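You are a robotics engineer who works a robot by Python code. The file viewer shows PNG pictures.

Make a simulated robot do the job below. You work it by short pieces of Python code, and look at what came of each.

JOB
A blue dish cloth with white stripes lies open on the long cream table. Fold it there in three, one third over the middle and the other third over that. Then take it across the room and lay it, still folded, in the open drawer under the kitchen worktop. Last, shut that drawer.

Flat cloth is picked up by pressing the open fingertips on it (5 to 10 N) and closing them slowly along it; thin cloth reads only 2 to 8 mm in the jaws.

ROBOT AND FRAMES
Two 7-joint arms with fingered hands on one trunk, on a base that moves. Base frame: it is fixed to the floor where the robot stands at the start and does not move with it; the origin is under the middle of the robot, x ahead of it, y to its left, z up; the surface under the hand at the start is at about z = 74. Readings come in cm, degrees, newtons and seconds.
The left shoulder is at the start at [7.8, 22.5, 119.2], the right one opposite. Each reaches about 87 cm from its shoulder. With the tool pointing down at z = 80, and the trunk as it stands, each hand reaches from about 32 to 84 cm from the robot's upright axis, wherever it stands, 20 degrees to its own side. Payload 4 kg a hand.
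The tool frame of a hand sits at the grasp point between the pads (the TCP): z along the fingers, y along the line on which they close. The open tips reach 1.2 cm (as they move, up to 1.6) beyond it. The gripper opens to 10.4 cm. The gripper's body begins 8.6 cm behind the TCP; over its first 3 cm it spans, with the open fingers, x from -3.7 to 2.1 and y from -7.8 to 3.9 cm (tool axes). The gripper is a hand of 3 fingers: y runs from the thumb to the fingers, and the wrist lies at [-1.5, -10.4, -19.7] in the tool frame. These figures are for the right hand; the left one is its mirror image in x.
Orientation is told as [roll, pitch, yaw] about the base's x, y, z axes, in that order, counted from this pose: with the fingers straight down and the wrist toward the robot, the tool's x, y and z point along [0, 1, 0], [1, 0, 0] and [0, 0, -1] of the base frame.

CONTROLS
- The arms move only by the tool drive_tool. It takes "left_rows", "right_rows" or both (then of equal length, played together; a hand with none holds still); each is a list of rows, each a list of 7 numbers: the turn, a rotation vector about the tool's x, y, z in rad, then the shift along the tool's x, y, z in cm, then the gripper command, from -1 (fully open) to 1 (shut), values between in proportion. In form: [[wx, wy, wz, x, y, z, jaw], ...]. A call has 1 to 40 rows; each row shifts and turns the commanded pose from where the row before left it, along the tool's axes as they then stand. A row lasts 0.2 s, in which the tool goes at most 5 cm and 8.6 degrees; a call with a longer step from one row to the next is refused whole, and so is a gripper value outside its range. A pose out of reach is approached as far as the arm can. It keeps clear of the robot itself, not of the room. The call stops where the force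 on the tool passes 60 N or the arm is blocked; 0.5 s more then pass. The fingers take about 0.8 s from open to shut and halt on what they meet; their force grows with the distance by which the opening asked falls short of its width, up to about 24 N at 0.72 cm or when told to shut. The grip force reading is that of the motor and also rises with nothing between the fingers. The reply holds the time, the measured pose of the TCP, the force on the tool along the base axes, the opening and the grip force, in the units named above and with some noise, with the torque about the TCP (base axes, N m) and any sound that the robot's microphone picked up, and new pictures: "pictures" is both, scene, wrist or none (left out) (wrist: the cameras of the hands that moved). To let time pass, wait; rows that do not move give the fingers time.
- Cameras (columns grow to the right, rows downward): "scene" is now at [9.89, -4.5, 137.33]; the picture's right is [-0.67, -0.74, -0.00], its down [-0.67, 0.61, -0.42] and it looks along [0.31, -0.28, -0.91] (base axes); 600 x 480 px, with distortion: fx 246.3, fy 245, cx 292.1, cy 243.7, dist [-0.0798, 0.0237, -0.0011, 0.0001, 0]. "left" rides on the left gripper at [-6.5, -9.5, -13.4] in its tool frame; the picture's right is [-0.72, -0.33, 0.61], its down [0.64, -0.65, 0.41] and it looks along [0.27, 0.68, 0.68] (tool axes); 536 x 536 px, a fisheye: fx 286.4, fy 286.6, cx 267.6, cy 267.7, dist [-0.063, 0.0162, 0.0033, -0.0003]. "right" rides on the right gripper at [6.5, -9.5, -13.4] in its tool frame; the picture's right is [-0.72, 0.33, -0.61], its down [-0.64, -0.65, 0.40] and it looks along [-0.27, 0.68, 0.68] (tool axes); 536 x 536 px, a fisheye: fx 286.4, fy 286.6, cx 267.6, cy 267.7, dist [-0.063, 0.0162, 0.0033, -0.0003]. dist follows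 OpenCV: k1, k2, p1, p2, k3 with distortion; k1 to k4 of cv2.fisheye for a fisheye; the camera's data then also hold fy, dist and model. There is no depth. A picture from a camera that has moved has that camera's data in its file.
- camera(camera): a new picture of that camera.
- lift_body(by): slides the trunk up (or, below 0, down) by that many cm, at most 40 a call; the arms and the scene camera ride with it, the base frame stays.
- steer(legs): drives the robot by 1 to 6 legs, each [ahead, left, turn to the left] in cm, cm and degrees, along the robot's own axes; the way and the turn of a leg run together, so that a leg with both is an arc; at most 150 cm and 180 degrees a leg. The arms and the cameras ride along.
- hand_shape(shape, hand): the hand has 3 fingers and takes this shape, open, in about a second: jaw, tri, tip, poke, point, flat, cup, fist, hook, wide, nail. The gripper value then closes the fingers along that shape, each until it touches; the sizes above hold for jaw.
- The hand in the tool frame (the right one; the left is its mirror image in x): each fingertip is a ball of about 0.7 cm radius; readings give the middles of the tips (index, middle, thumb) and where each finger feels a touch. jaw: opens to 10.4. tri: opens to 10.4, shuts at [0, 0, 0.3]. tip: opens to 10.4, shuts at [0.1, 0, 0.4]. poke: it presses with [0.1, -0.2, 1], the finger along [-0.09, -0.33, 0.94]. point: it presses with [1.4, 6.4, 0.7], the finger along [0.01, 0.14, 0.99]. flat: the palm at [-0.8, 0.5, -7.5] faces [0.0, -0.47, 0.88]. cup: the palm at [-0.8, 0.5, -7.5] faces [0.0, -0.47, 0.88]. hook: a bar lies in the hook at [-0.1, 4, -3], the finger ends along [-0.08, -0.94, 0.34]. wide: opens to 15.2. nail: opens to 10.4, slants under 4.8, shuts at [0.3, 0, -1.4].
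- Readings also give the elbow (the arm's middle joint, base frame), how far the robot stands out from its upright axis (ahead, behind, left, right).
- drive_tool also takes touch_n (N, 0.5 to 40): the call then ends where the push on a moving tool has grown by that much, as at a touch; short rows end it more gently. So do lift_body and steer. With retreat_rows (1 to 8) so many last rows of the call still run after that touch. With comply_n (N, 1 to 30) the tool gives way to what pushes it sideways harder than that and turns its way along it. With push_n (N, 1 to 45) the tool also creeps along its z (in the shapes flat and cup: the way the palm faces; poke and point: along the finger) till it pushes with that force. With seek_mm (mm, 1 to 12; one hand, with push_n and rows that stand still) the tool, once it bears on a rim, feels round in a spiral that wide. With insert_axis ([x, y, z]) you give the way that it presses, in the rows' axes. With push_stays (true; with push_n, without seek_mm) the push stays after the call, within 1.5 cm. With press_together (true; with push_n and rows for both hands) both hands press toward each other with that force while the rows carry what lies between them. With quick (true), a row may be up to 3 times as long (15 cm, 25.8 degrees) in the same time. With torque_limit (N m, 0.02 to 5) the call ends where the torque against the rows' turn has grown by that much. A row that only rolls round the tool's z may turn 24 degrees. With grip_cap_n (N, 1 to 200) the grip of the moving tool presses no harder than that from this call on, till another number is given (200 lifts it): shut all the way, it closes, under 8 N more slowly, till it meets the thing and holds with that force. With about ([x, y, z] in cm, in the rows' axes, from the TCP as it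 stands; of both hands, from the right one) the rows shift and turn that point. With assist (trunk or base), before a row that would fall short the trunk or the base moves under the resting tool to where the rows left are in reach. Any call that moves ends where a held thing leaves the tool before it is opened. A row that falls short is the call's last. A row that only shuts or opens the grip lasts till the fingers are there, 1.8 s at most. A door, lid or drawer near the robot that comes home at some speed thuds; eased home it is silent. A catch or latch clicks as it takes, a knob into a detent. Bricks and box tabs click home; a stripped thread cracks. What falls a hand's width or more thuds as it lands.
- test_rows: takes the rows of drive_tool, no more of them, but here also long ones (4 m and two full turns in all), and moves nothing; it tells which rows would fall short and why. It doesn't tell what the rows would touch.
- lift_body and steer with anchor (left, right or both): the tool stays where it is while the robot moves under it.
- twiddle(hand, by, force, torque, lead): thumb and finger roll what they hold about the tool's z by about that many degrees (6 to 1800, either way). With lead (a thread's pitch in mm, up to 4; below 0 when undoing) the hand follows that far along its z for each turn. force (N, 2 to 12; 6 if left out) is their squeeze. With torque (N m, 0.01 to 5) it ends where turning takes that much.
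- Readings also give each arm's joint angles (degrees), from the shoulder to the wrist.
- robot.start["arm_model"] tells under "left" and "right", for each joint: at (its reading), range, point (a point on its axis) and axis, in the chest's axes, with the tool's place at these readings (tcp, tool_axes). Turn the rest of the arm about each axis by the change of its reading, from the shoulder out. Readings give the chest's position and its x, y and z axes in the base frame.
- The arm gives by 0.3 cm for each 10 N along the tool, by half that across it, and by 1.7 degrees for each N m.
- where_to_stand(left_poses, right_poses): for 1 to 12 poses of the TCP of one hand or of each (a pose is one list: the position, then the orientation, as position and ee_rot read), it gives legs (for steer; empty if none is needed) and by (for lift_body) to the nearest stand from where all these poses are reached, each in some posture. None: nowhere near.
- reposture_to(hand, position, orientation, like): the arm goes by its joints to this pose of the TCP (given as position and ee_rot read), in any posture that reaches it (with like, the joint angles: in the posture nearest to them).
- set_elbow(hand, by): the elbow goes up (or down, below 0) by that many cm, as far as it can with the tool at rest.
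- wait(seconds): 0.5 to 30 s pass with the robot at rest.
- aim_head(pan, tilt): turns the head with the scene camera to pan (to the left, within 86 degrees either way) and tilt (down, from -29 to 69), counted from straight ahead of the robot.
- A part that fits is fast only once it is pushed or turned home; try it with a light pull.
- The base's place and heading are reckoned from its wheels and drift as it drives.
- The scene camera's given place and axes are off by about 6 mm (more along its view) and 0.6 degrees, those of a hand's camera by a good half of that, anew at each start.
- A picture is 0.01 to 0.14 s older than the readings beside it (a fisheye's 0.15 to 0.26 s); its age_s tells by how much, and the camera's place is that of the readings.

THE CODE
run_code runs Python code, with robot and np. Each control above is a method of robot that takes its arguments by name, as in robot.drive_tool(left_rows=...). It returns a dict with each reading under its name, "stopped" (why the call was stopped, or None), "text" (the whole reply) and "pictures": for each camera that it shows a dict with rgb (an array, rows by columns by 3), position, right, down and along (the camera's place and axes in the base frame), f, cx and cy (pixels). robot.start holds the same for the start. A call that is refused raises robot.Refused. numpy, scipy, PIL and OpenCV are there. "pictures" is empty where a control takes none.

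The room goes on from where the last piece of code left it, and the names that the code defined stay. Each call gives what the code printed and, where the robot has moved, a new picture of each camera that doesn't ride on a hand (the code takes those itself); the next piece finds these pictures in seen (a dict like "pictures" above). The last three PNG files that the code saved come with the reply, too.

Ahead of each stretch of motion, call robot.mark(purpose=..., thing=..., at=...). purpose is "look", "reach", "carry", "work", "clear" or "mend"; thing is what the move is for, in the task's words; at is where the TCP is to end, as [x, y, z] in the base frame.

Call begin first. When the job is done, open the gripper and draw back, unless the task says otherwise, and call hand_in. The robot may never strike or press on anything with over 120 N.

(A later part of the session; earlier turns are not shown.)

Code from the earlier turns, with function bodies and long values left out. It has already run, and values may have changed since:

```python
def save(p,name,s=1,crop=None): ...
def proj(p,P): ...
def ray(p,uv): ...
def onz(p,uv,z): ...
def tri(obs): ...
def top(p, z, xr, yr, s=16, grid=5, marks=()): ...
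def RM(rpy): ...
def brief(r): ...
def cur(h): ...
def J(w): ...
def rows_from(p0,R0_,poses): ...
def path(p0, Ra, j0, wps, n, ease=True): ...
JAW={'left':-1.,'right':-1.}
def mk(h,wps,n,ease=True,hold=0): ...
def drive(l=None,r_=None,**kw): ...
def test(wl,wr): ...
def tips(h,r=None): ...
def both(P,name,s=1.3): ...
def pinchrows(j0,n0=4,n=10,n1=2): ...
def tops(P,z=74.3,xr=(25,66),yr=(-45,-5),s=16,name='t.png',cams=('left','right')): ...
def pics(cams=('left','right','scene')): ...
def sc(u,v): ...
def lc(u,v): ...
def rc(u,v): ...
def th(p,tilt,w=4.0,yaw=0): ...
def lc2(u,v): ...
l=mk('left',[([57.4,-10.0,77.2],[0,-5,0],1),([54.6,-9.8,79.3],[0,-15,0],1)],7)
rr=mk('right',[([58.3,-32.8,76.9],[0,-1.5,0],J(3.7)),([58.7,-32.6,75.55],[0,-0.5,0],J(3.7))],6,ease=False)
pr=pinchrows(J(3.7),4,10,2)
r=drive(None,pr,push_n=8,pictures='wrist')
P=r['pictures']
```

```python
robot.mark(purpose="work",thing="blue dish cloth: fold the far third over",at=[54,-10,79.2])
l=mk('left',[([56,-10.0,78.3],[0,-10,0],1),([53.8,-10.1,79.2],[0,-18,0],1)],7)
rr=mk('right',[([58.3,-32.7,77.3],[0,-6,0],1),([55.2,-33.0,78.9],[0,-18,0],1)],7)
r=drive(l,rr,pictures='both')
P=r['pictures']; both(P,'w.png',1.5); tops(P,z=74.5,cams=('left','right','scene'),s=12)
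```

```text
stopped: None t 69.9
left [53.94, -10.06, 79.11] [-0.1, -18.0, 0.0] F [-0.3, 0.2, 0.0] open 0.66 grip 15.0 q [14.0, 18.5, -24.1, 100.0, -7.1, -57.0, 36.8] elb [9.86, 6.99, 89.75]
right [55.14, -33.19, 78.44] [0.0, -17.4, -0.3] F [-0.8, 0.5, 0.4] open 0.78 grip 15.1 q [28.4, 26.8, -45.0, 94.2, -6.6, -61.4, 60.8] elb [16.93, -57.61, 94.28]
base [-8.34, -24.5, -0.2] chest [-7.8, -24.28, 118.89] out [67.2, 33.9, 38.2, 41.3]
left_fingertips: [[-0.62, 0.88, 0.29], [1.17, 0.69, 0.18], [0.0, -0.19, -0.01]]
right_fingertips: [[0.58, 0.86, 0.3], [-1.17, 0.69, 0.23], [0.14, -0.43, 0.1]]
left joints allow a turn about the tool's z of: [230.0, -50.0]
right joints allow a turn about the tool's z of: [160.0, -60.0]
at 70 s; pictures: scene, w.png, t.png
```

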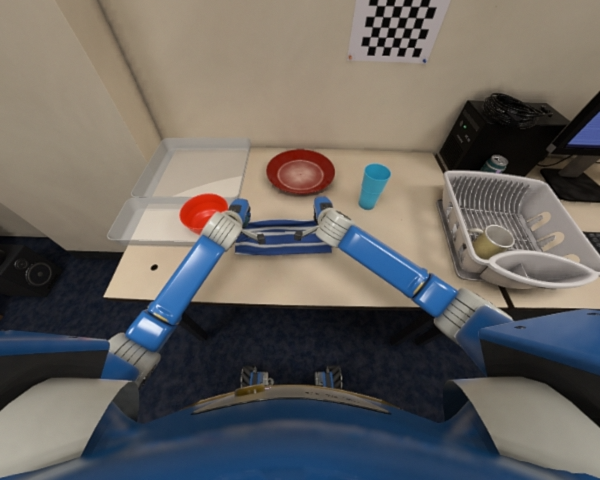

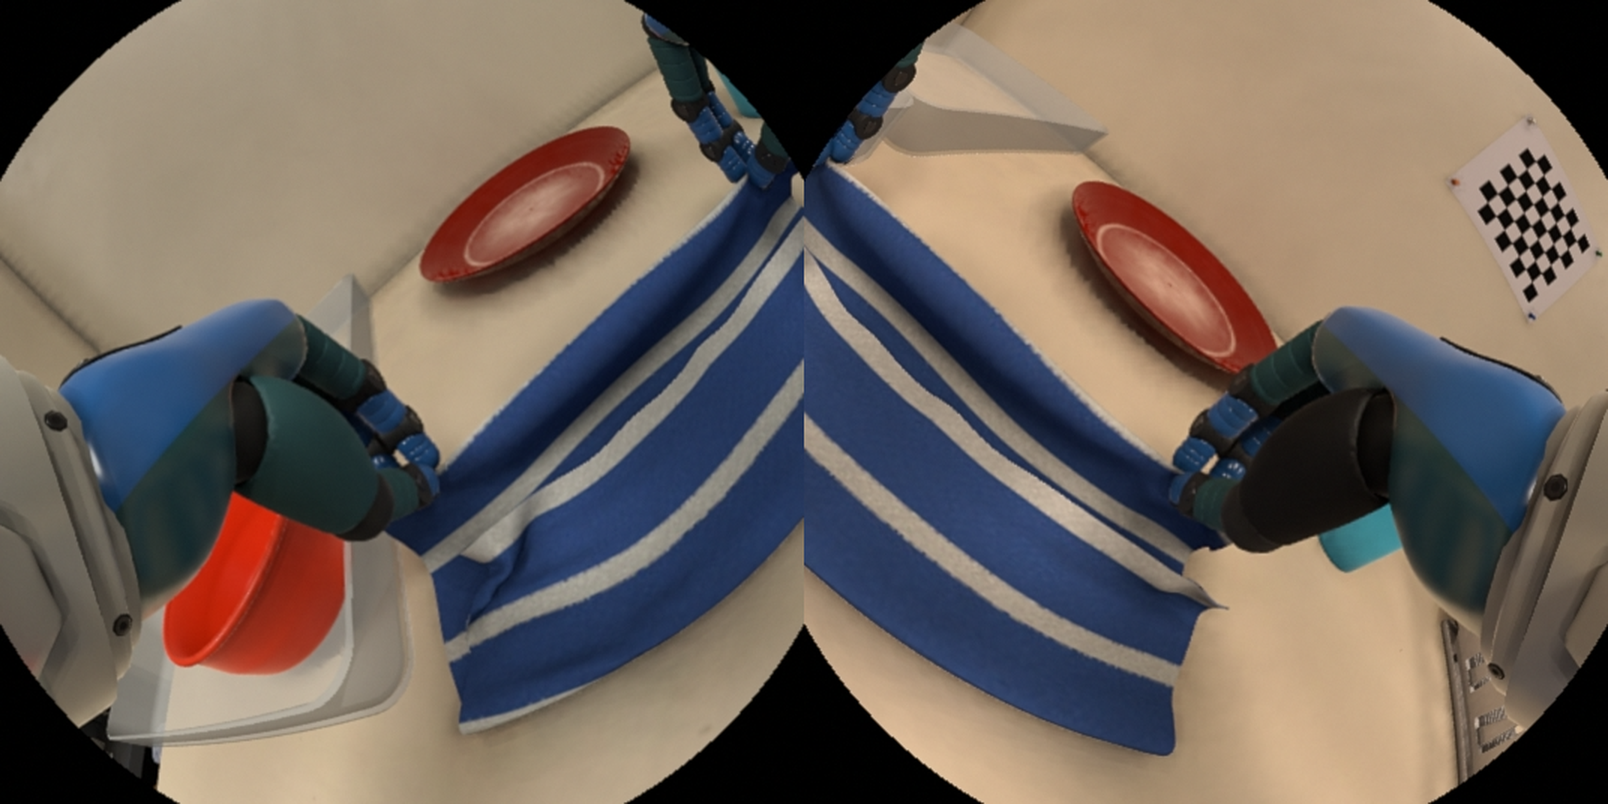

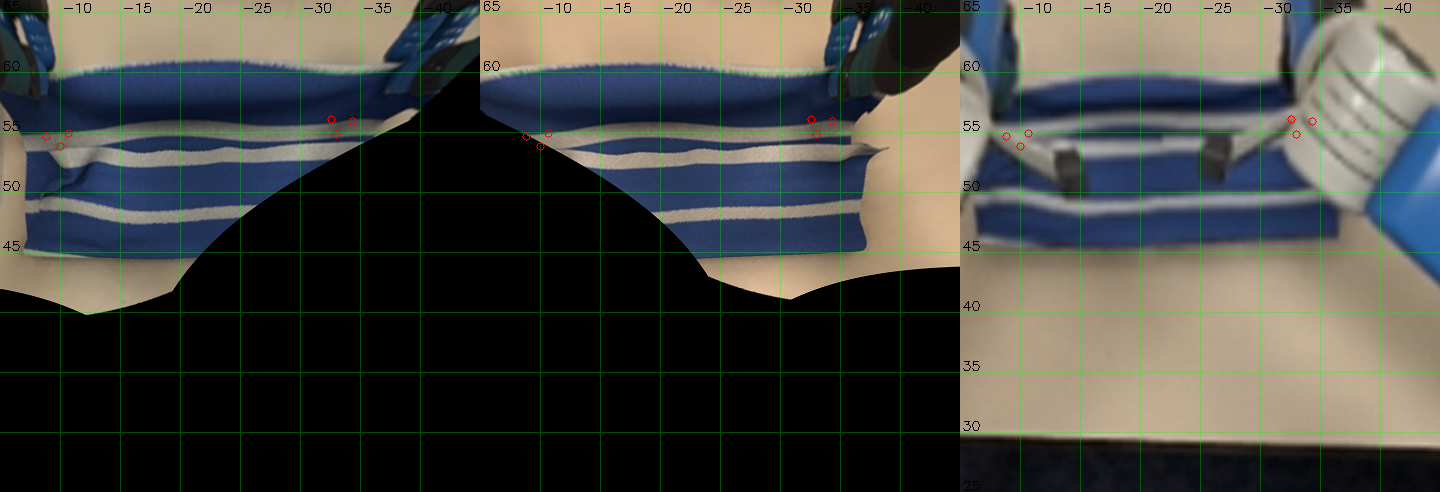

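```python
robot.mark(purpose="work",thing="blue dish cloth: fold the far third over",at=[50,-10.1,77.2])
l=mk('left',[([51.6,-10.1,78.5],[0,-27,0],1),([50.0,-10.1,77.2],[0,-33,0],1)],6)
rr=mk('right',[([53,-33.2,78.2],[0,-27,0],1),([51.3,-33.3,77.2],[0,-33,0],1)],6)
r=drive(l,rr,pictures='both')
P=r['pictures']; both(P,'w.png',1.5); tops(P,z=74.8,cams=('left','right','scene'),s=12); save(P['scene'],'c3.png',9,(220,205,345,275))
```

```text
stopped: None t 71.9
left [50.07, -10.25, 77.17] [0.3, -32.9, -0.1] F [0.1, -0.7, 0.7] open 0.66 grip 15.2 q [-0.9, 14.2, -24.2, 103.2, -31.4, -36.9, 47.1] elb [1.2, 4.78, 87.73]
right [51.2, -33.27, 77.2] [0.1, -33.3, 0.1] F [-0.2, 0.4, 0.2] open 0.78 grip 14.5 q [16.2, 26.8, -47.9, 99.1, -36.1, -53.2, 75.8] elb [10.19, -58.79, 91.24]
base [-8.34, -24.5, -0.2] chest [-7.85, -24.28, 118.88] out [62.2, 33.9, 36.0, 42.1]
left_fingertips: [[-0.62, 0.88, 0.29], [1.17, 0.69, 0.18], [0.0, -0.19, -0.01]]
right_fingertips: [[0.58, 0.86, 0.3], [-1.17, 0.69, 0.23], [0.14, -0.43, 0.1]]
left joints allow a turn about the tool's z of: [340.0, -30.0]
right joints allow a turn about the tool's z of: [70.0, -350.0]
at 72 s; pictures: scene, w.png, t.png, c3.png
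```

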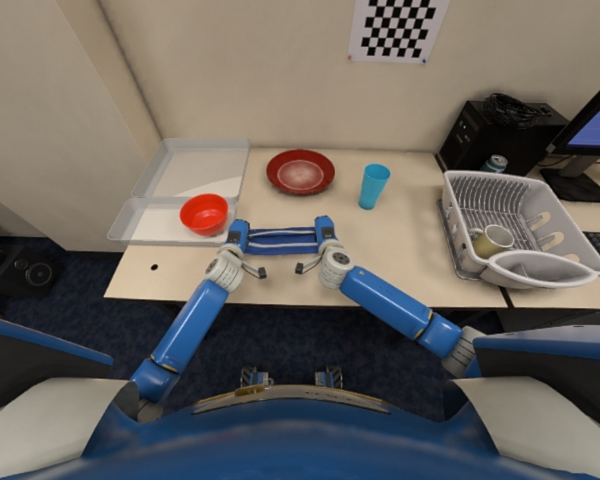

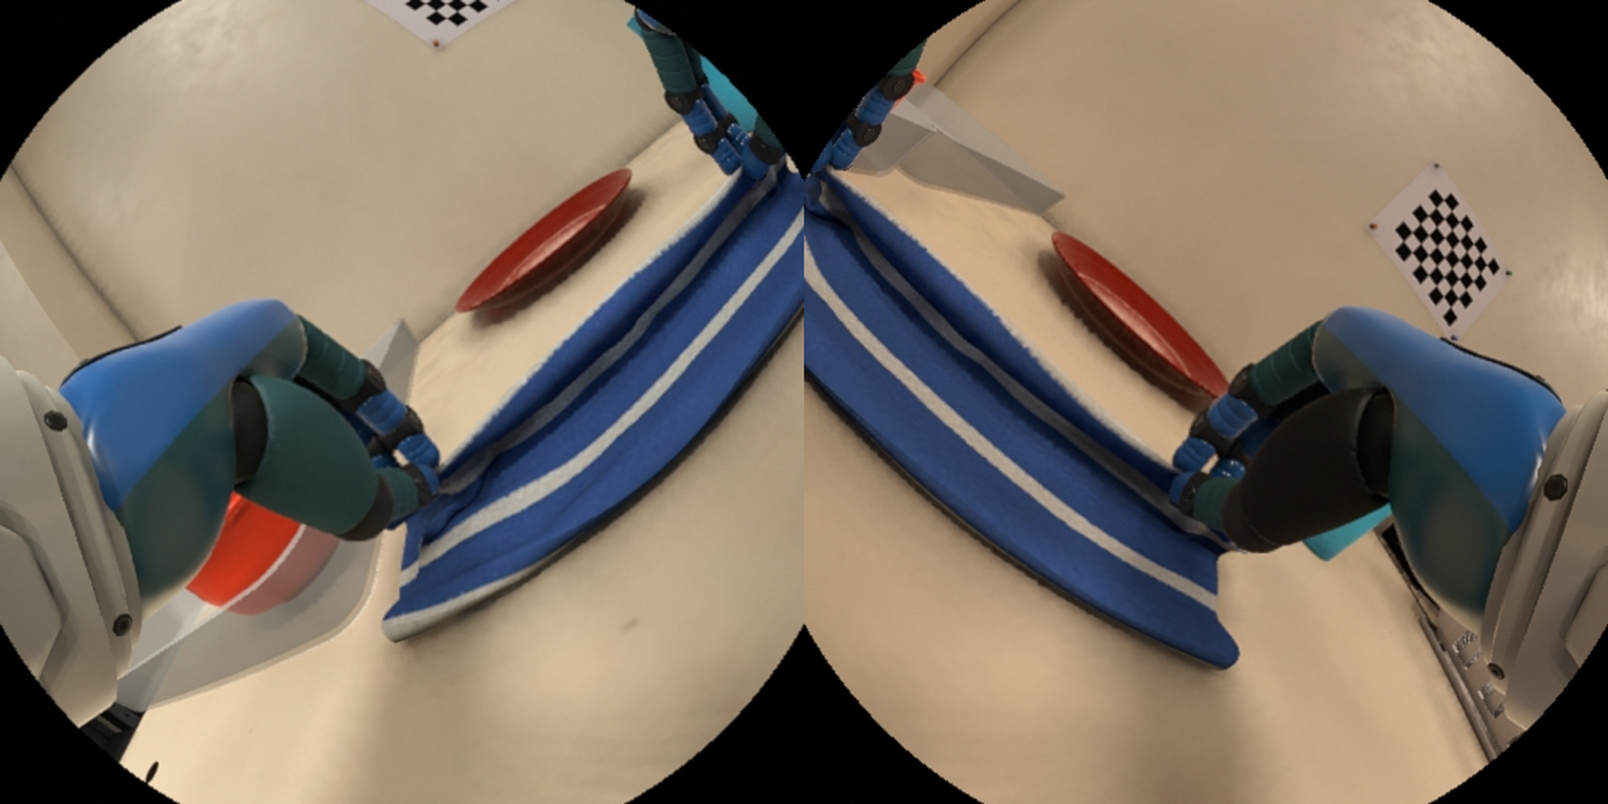

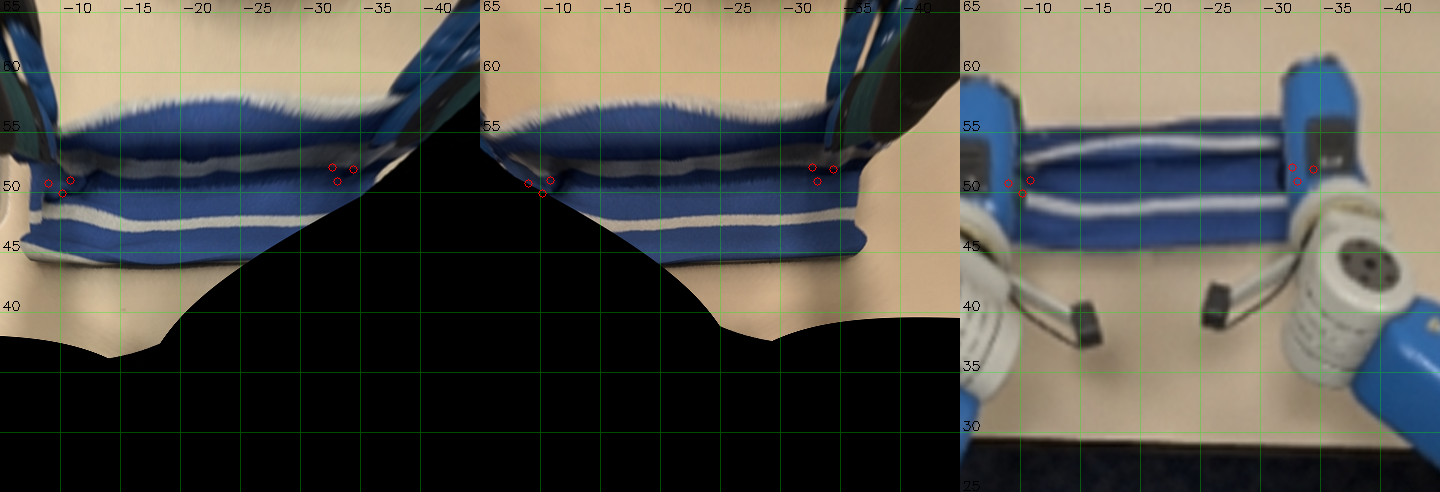

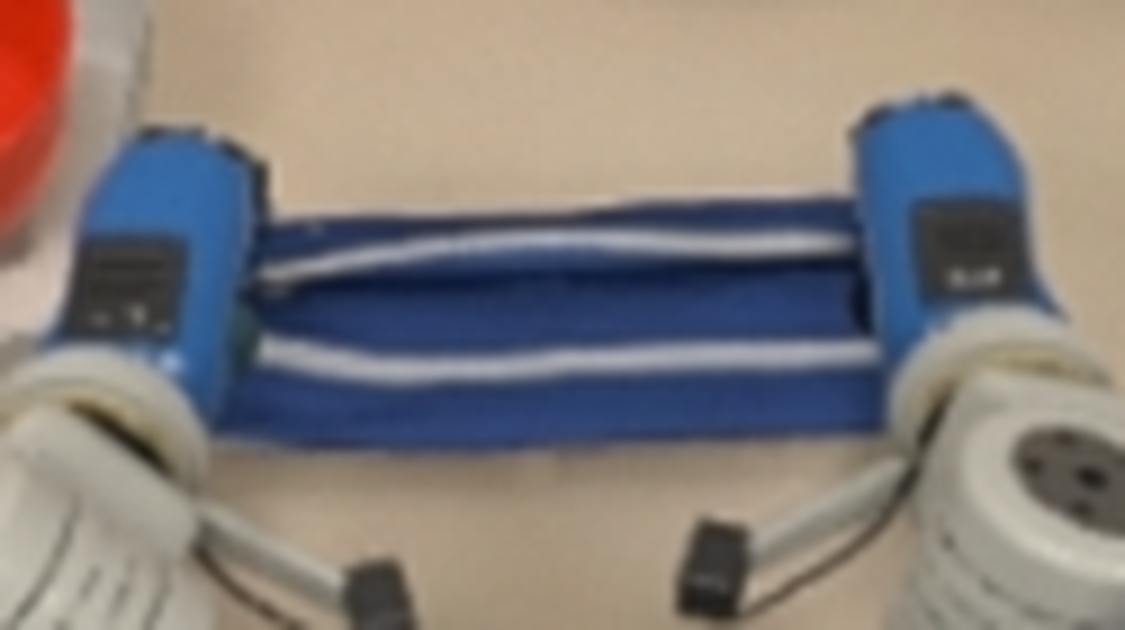

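```python
FI=np.array([0,2.72,0.4])
def fi(p,tilt,w=4.0,yaw=0): return (np.array(p,float)-RM([0,tilt,yaw])@FI,[0,tilt,yaw],J(w))
robot.mark(purpose="work",thing="blue dish cloth: lay the far third down",at=[53.5,-10.5,78.5])
l=mk('left',[([49.6,-10.2,77.3],[0,-27,0],J(2.5)),([50,-10.3,78.5],[0,-12,0],J(4)),fi((56,-10.5,77.8),18)],11)
rr=mk('right',[([50.8,-33.3,77.3],[0,-27,0],J(2.5)),([51.2,-33.2,78.5],[0,-12,0],J(4)),fi((56.8,-33,77.8),18)],11)
r=drive(l,rr,pictures='both')
P=r['pictures']; both(P,'w.png',1.5); tops(P,z=75.2,cams=('left','right','scene'),s=12); save(P['scene'],'c3.png',9,(220,205,345,275))
```

```text
stopped: None t 74.5
left [53.3, -10.39, 78.93] [-0.4, 18.1, -0.3] F [0.3, 0.5, 0.0] open 3.78 grip 0.0 q [34.0, 16.0, -18.9, 80.5, 19.1, -88.8, 25.1] elb [20.23, 4.14, 94.88]
right [54.47, -32.88, 78.75] [-0.2, 18.2, 0.0] F [-0.8, -0.1, 0.1] open 4.04 grip 0.0 q [44.5, 21.4, -38.2, 74.2, 31.4, -82.5, 40.0] elb [24.5, -53.36, 99.32]
base [-8.34, -24.5, -0.2] chest [-7.61, -24.29, 118.92] out [69.6, 33.8, 35.5, 37.1]
left_fingertips: [[-0.6, 2.71, 0.39], [1.13, 2.76, 0.38], [0.0, -2.78, 0.35]]
right_fingertips: [[0.62, 2.74, 0.36], [-1.1, 2.79, 0.43], [-0.04, -2.71, 0.22]]
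left joints allow a turn about the tool's z of: [90.0, -90.0]
right joints allow a turn about the tool's z of: [70.0, -80.0]
at 74 s; pictures: scene, w.png, t.png, c3.png
```

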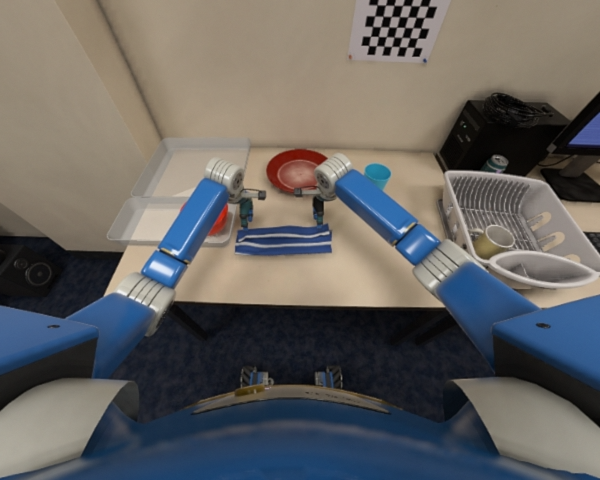

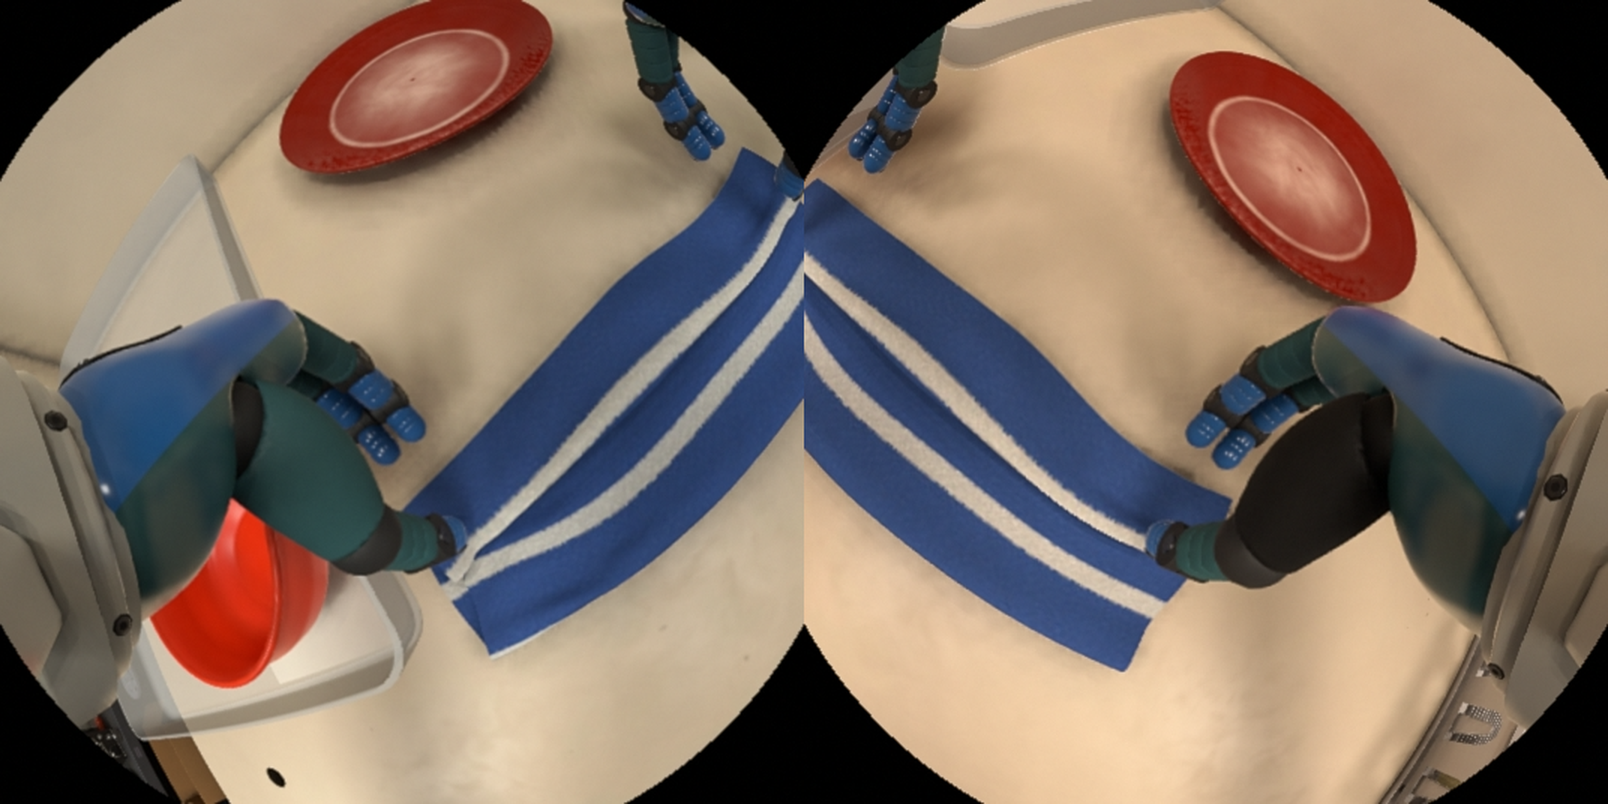

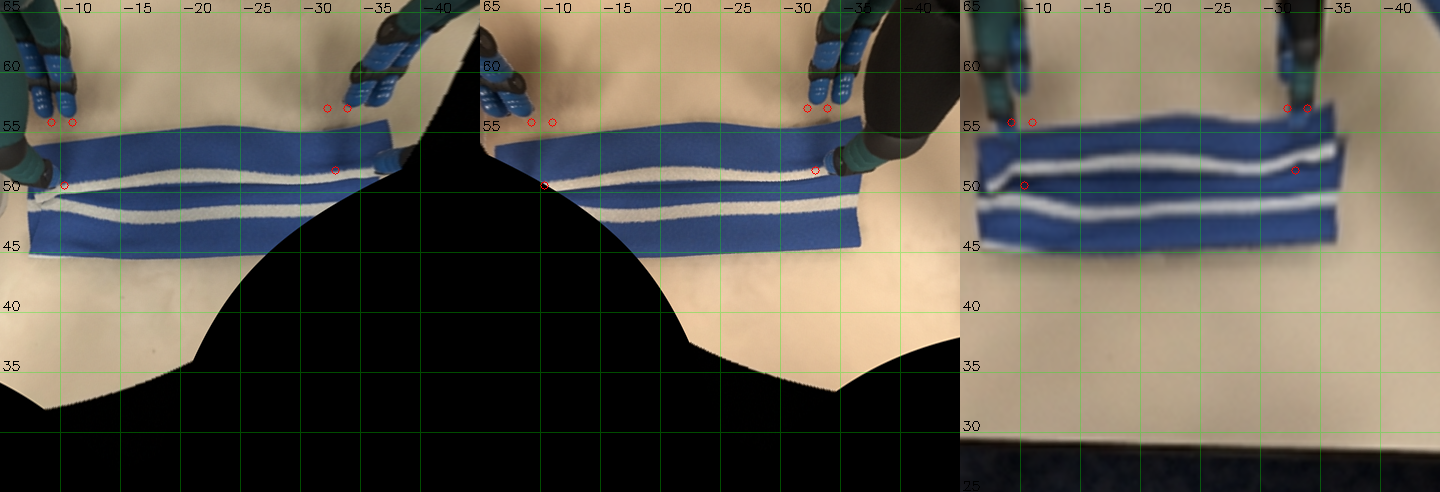

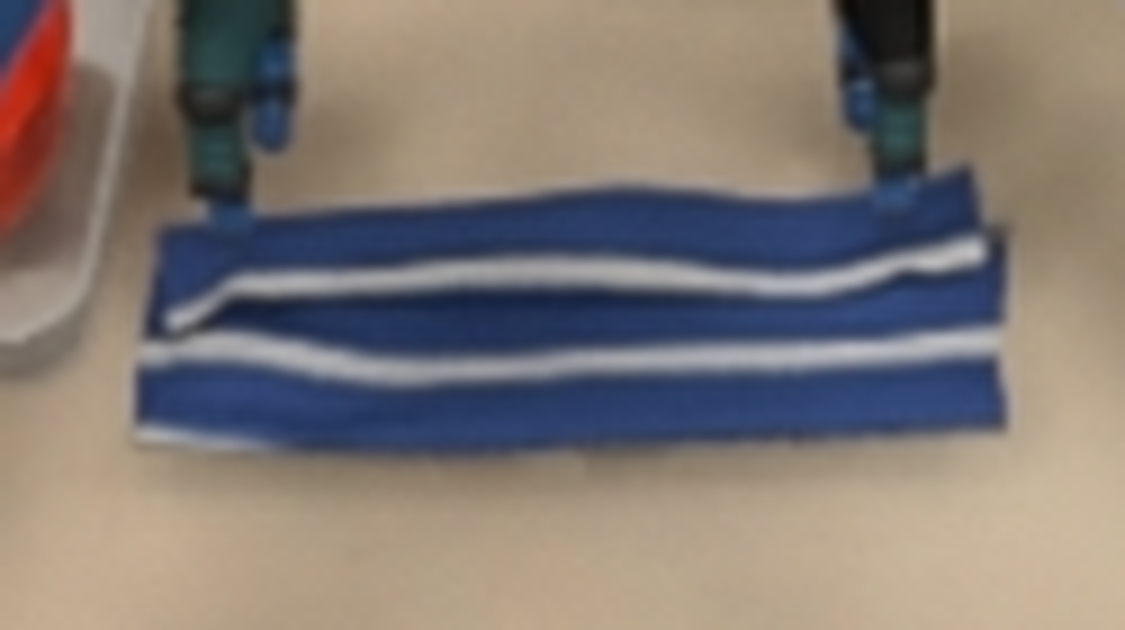

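```python
P=pics()
def wl(u,v): return (u/1.5-0.3,v/1.5-0.3)
def wr(u,v): return ((u-804)/1.5-0.3,v/1.5-0.3)
Sx=dict(P['scene'])
a=onz(P['left'],wl(492,656),74.8)-onz(P['scene'],sc(136,437),74.8); b=onz(P['right'],wr(1127,671),74.8)-onz(P['scene'],sc(1005,428),74.8)
print(a,b); Sx['position']=P['scene']['position']+(a+b)/2
print('R corner',tri([(P['right'],wr(1230,499)),(P['left'],wl(744,147))]),tri([(P['right'],wr(1230,499)),(Sx,sc(970,167))]))
print('L corner',tri([(P['right'],wr(821,180)),(Sx,sc(163,230))]))
print('mid',tri([(P['right'],wr(1020,333)),(P['left'],wl(627,274))]))
print('L stripe end',tri([(P['left'],wl(452,578)),(Sx,sc(170,323))]))
save(P['left'],'c1.png',6,(230,270,400,450)); save(P['right'],'c2.png',6,(140,270,320,460))
```

```text
[-1.08564602 -0.65018631  0.        ] [-0.59842249 -0.68216424  0.        ]
R corner (array([ 55.59977074, -35.67140194,  76.79171707]), [0.19, 0.19]) (array([ 56.38553524, -36.58413469,  75.31516299]), [0.12, 0.12])
L corner (array([53.74601155, -7.0975627 , 75.40815648]), [0.23, 0.23])
mid (array([ 54.95577353, -23.42165921,  77.36886525]), [0.22, 0.22])
L stripe end (array([49.42346353, -8.00219212, 75.25950136]), [0.02, 0.02])
at 74 s; pictures: c1.png, c2.png
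```

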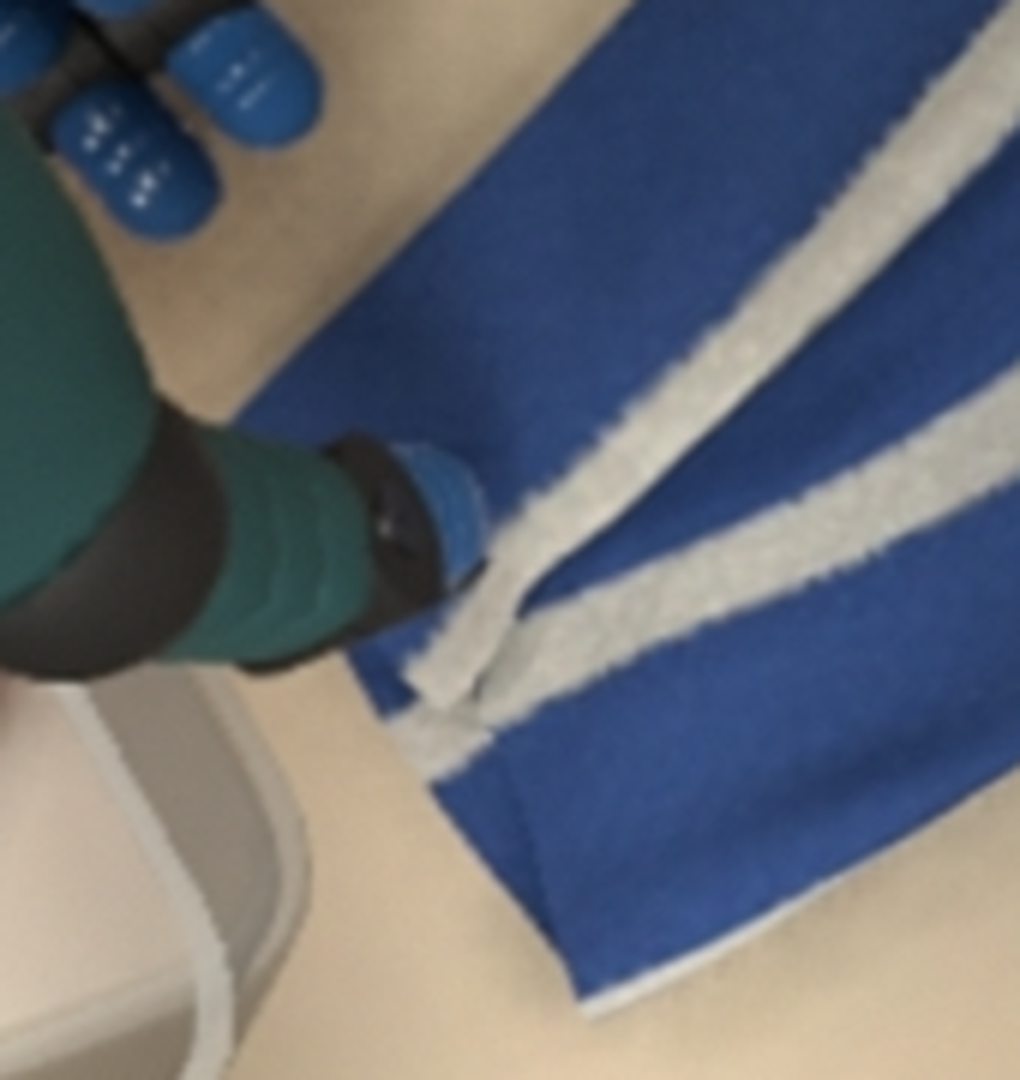

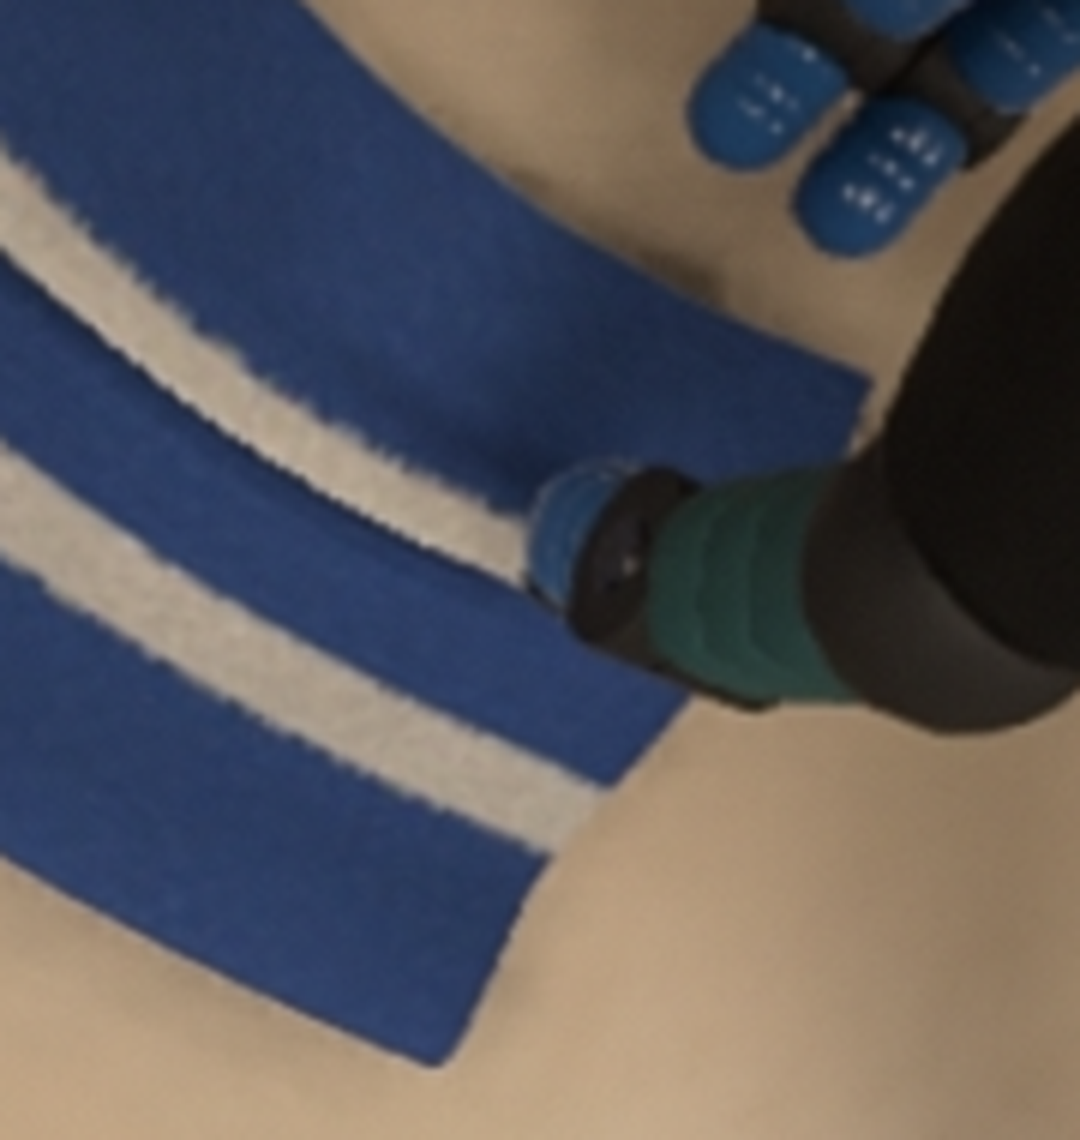

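```python
def fi(p,tilt,w=4.0,yaw=0): return (np.array(p,float)-RM([0,tilt,yaw])@np.array([0,w/2+0.72,0.4]),[0,tilt,yaw],J(w))
robot.mark(purpose="work",thing="blue dish cloth: turn the far hem over flat",at=[41,-11,78.3])
def seq(h,wa,na,wb,nb):
    p,Ra=cur(h); a=path(p,Ra,JAW[h],wa,na); b=path(a[-1][0],a[-1][1],a[-1][2],wb,nb,ease=False)
    return rows_from(p,Ra,a+b)
W=6.0;T=26
l=seq('left',[fi((56.6,-11,76.5),24,5),fi((56.0,-11.3,75.2),T,W)],6,[fi((54.6,-11.3,75.35),T,W),fi((53.5,-11.3,76.2),T,W),fi((51,-11.2,76.4),T,W),fi((48,-11,76.15),T,W),fi((44,-11,76.1),T,W)],20)
rr=seq('right',[fi((57.6,-33,76.5),24,5),fi((57.0,-32.8,75.2),T,W)],6,[fi((55.6,-32.8,75.35),T,W),fi((54.5,-32.8,76.2),T,W),fi((52,-32.8,76.4),T,W),fi((49,-32.8,76.15),T,W),fi((44.7,-32.8,76.1),T,W)],20)
print(robot.test_rows(left_rows=l,right_rows=rr)['text'])
r=drive(l,rr,pictures='both')
P=r['pictures']; both(P,'w.png',1.5); tops(P,z=75,cams=('left','right','scene'),s=12); save(P['scene'],'c3.png',9,(220,205,345,275))
```

```text
every row is in reach
left fingertips at the last pose, as now bent (base frame): [[43.2, -11.7, 76.6], [43.2, -10.0, 76.6], [38.3, -11.1, 79.1]]
right fingertips at the last pose, as now bent (base frame): [[43.8, -32.3, 76.7], [43.8, -34.0, 76.7], [39.1, -32.9, 79.2]]
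stopped: None t 80.1
left [40.97, -11.18, 78.11] [0.0, 25.7, -0.1] F [-0.5, 0.2, 0.1] open 5.93 grip 0.1 q [20.0, 17.0, -21.3, 102.3, 18.9, -103.0, 30.1] elb [13.12, 5.56, 90.58]
right [41.56, -33.02, 78.25] [0.0, 25.7, 0.0] F [0.3, 0.6, -0.2] open 5.78 grip 0.0 q [31.9, 26.6, -39.9, 99.0, 32.9, -96.0, 49.0] elb [18.77, -57.6, 95.28]
base [-8.35, -24.51, -0.2] chest [-7.66, -24.34, 118.76] out [57.5, 33.9, 37.0, 40.9]
left_fingertips: [[-0.64, 3.73, 0.29], [1.13, 3.68, 0.4], [0.16, -3.81, 0.28]]
right_fingertips: [[0.63, 3.73, 0.38], [-1.09, 3.67, 0.45], [0.0, -3.78, 0.27]]
left joints allow a turn about the tool's z of: [140.0, -30.0]
right joints allow a turn about the tool's z of: [120.0, -140.0]
at 80 s; pictures: scene, w.png, t.png, c3.png
```

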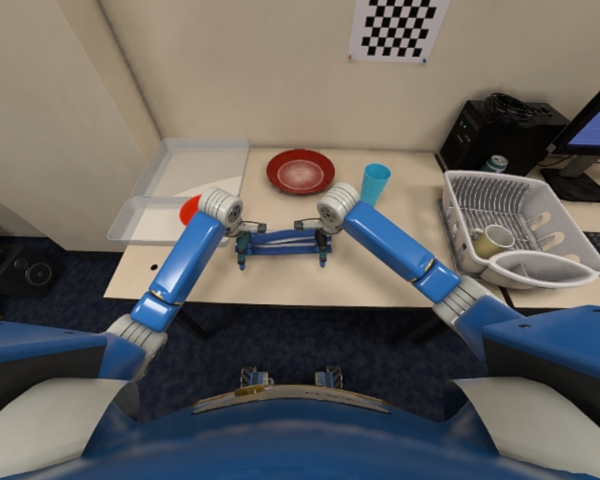

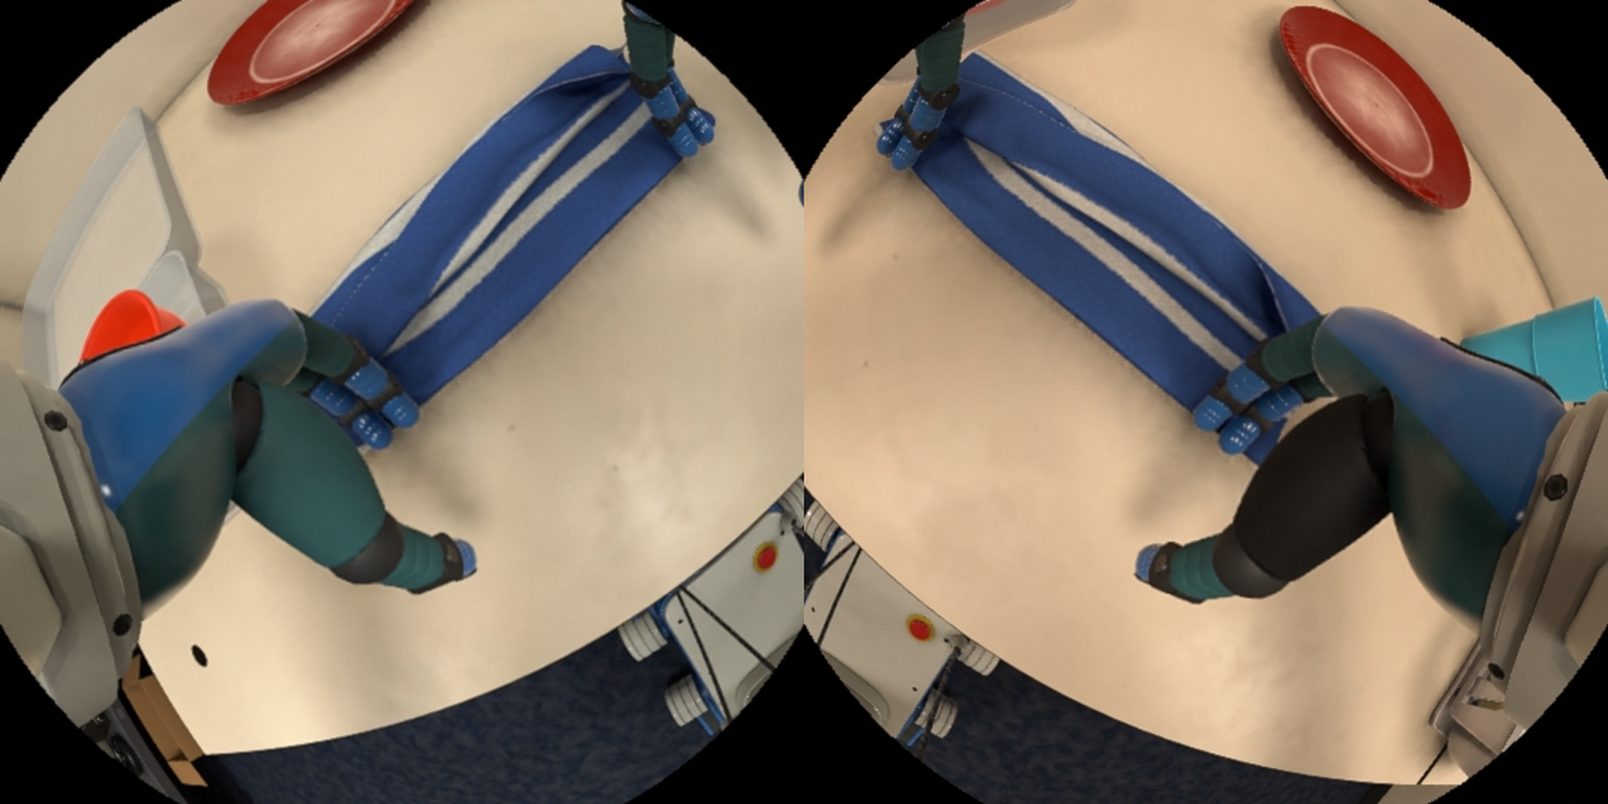

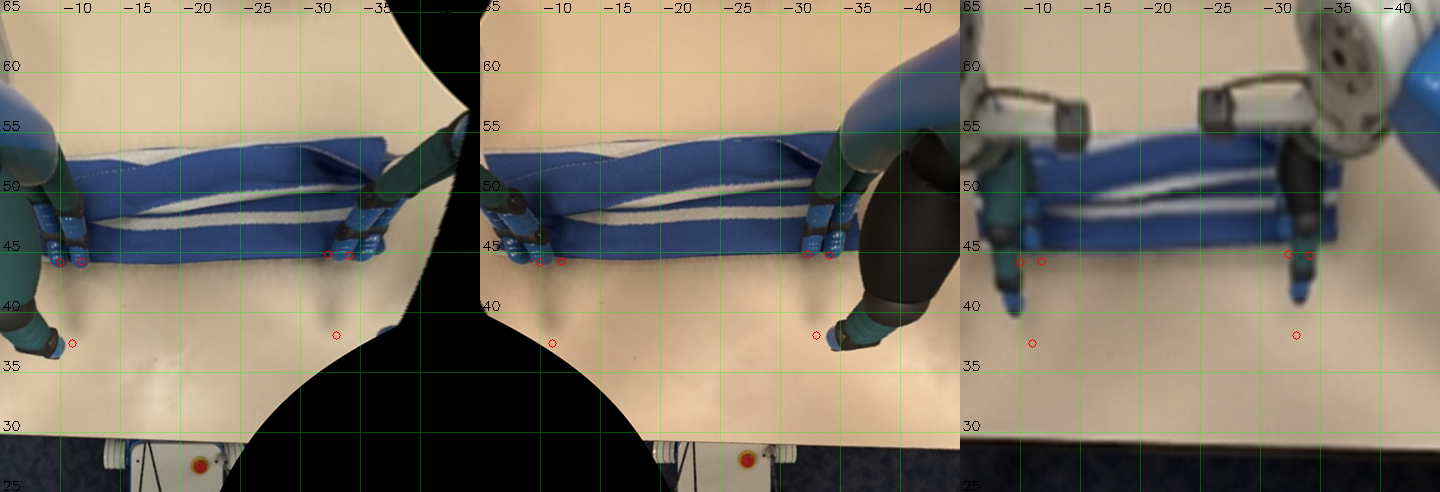

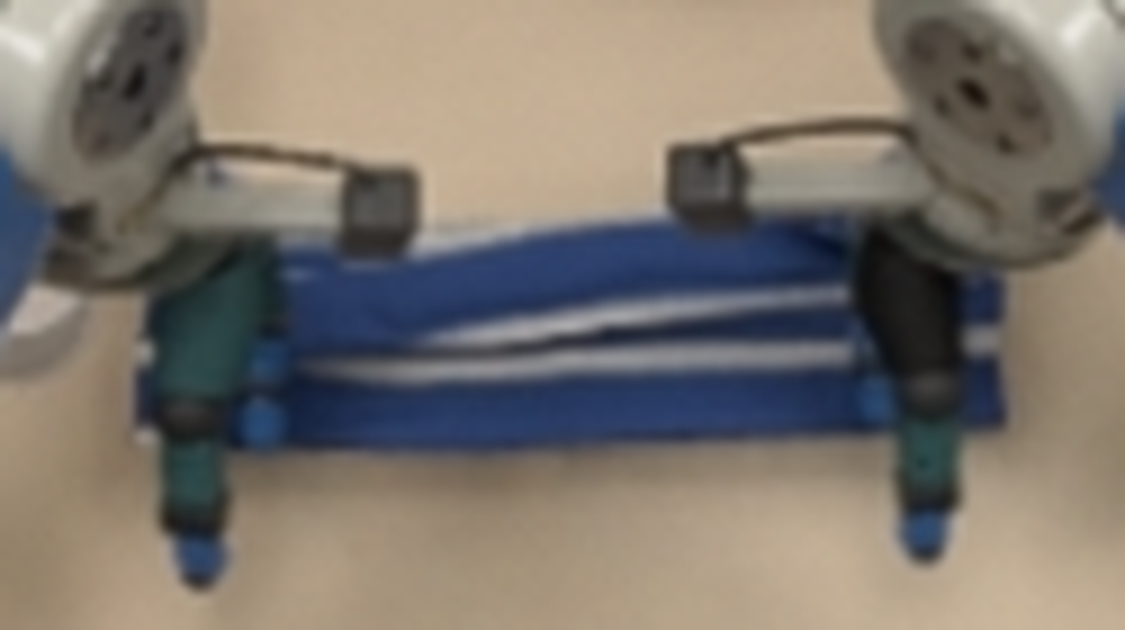

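```python
P=pics()
save(P['left'],'c1.png',4,(180,10,500,310)); save(P['right'],'c2.png',3.6,(30,20,380,330))
save(np.vstack([top(P['left'],75.5,(42,58),(-40,-4),s=30,grid=2),top(P['right'],75.5,(42,58),(-40,-4),s=30,grid=2)]),'t.png')
```

```text
at 80 s; pictures: c1.png, c2.png, t.png
```

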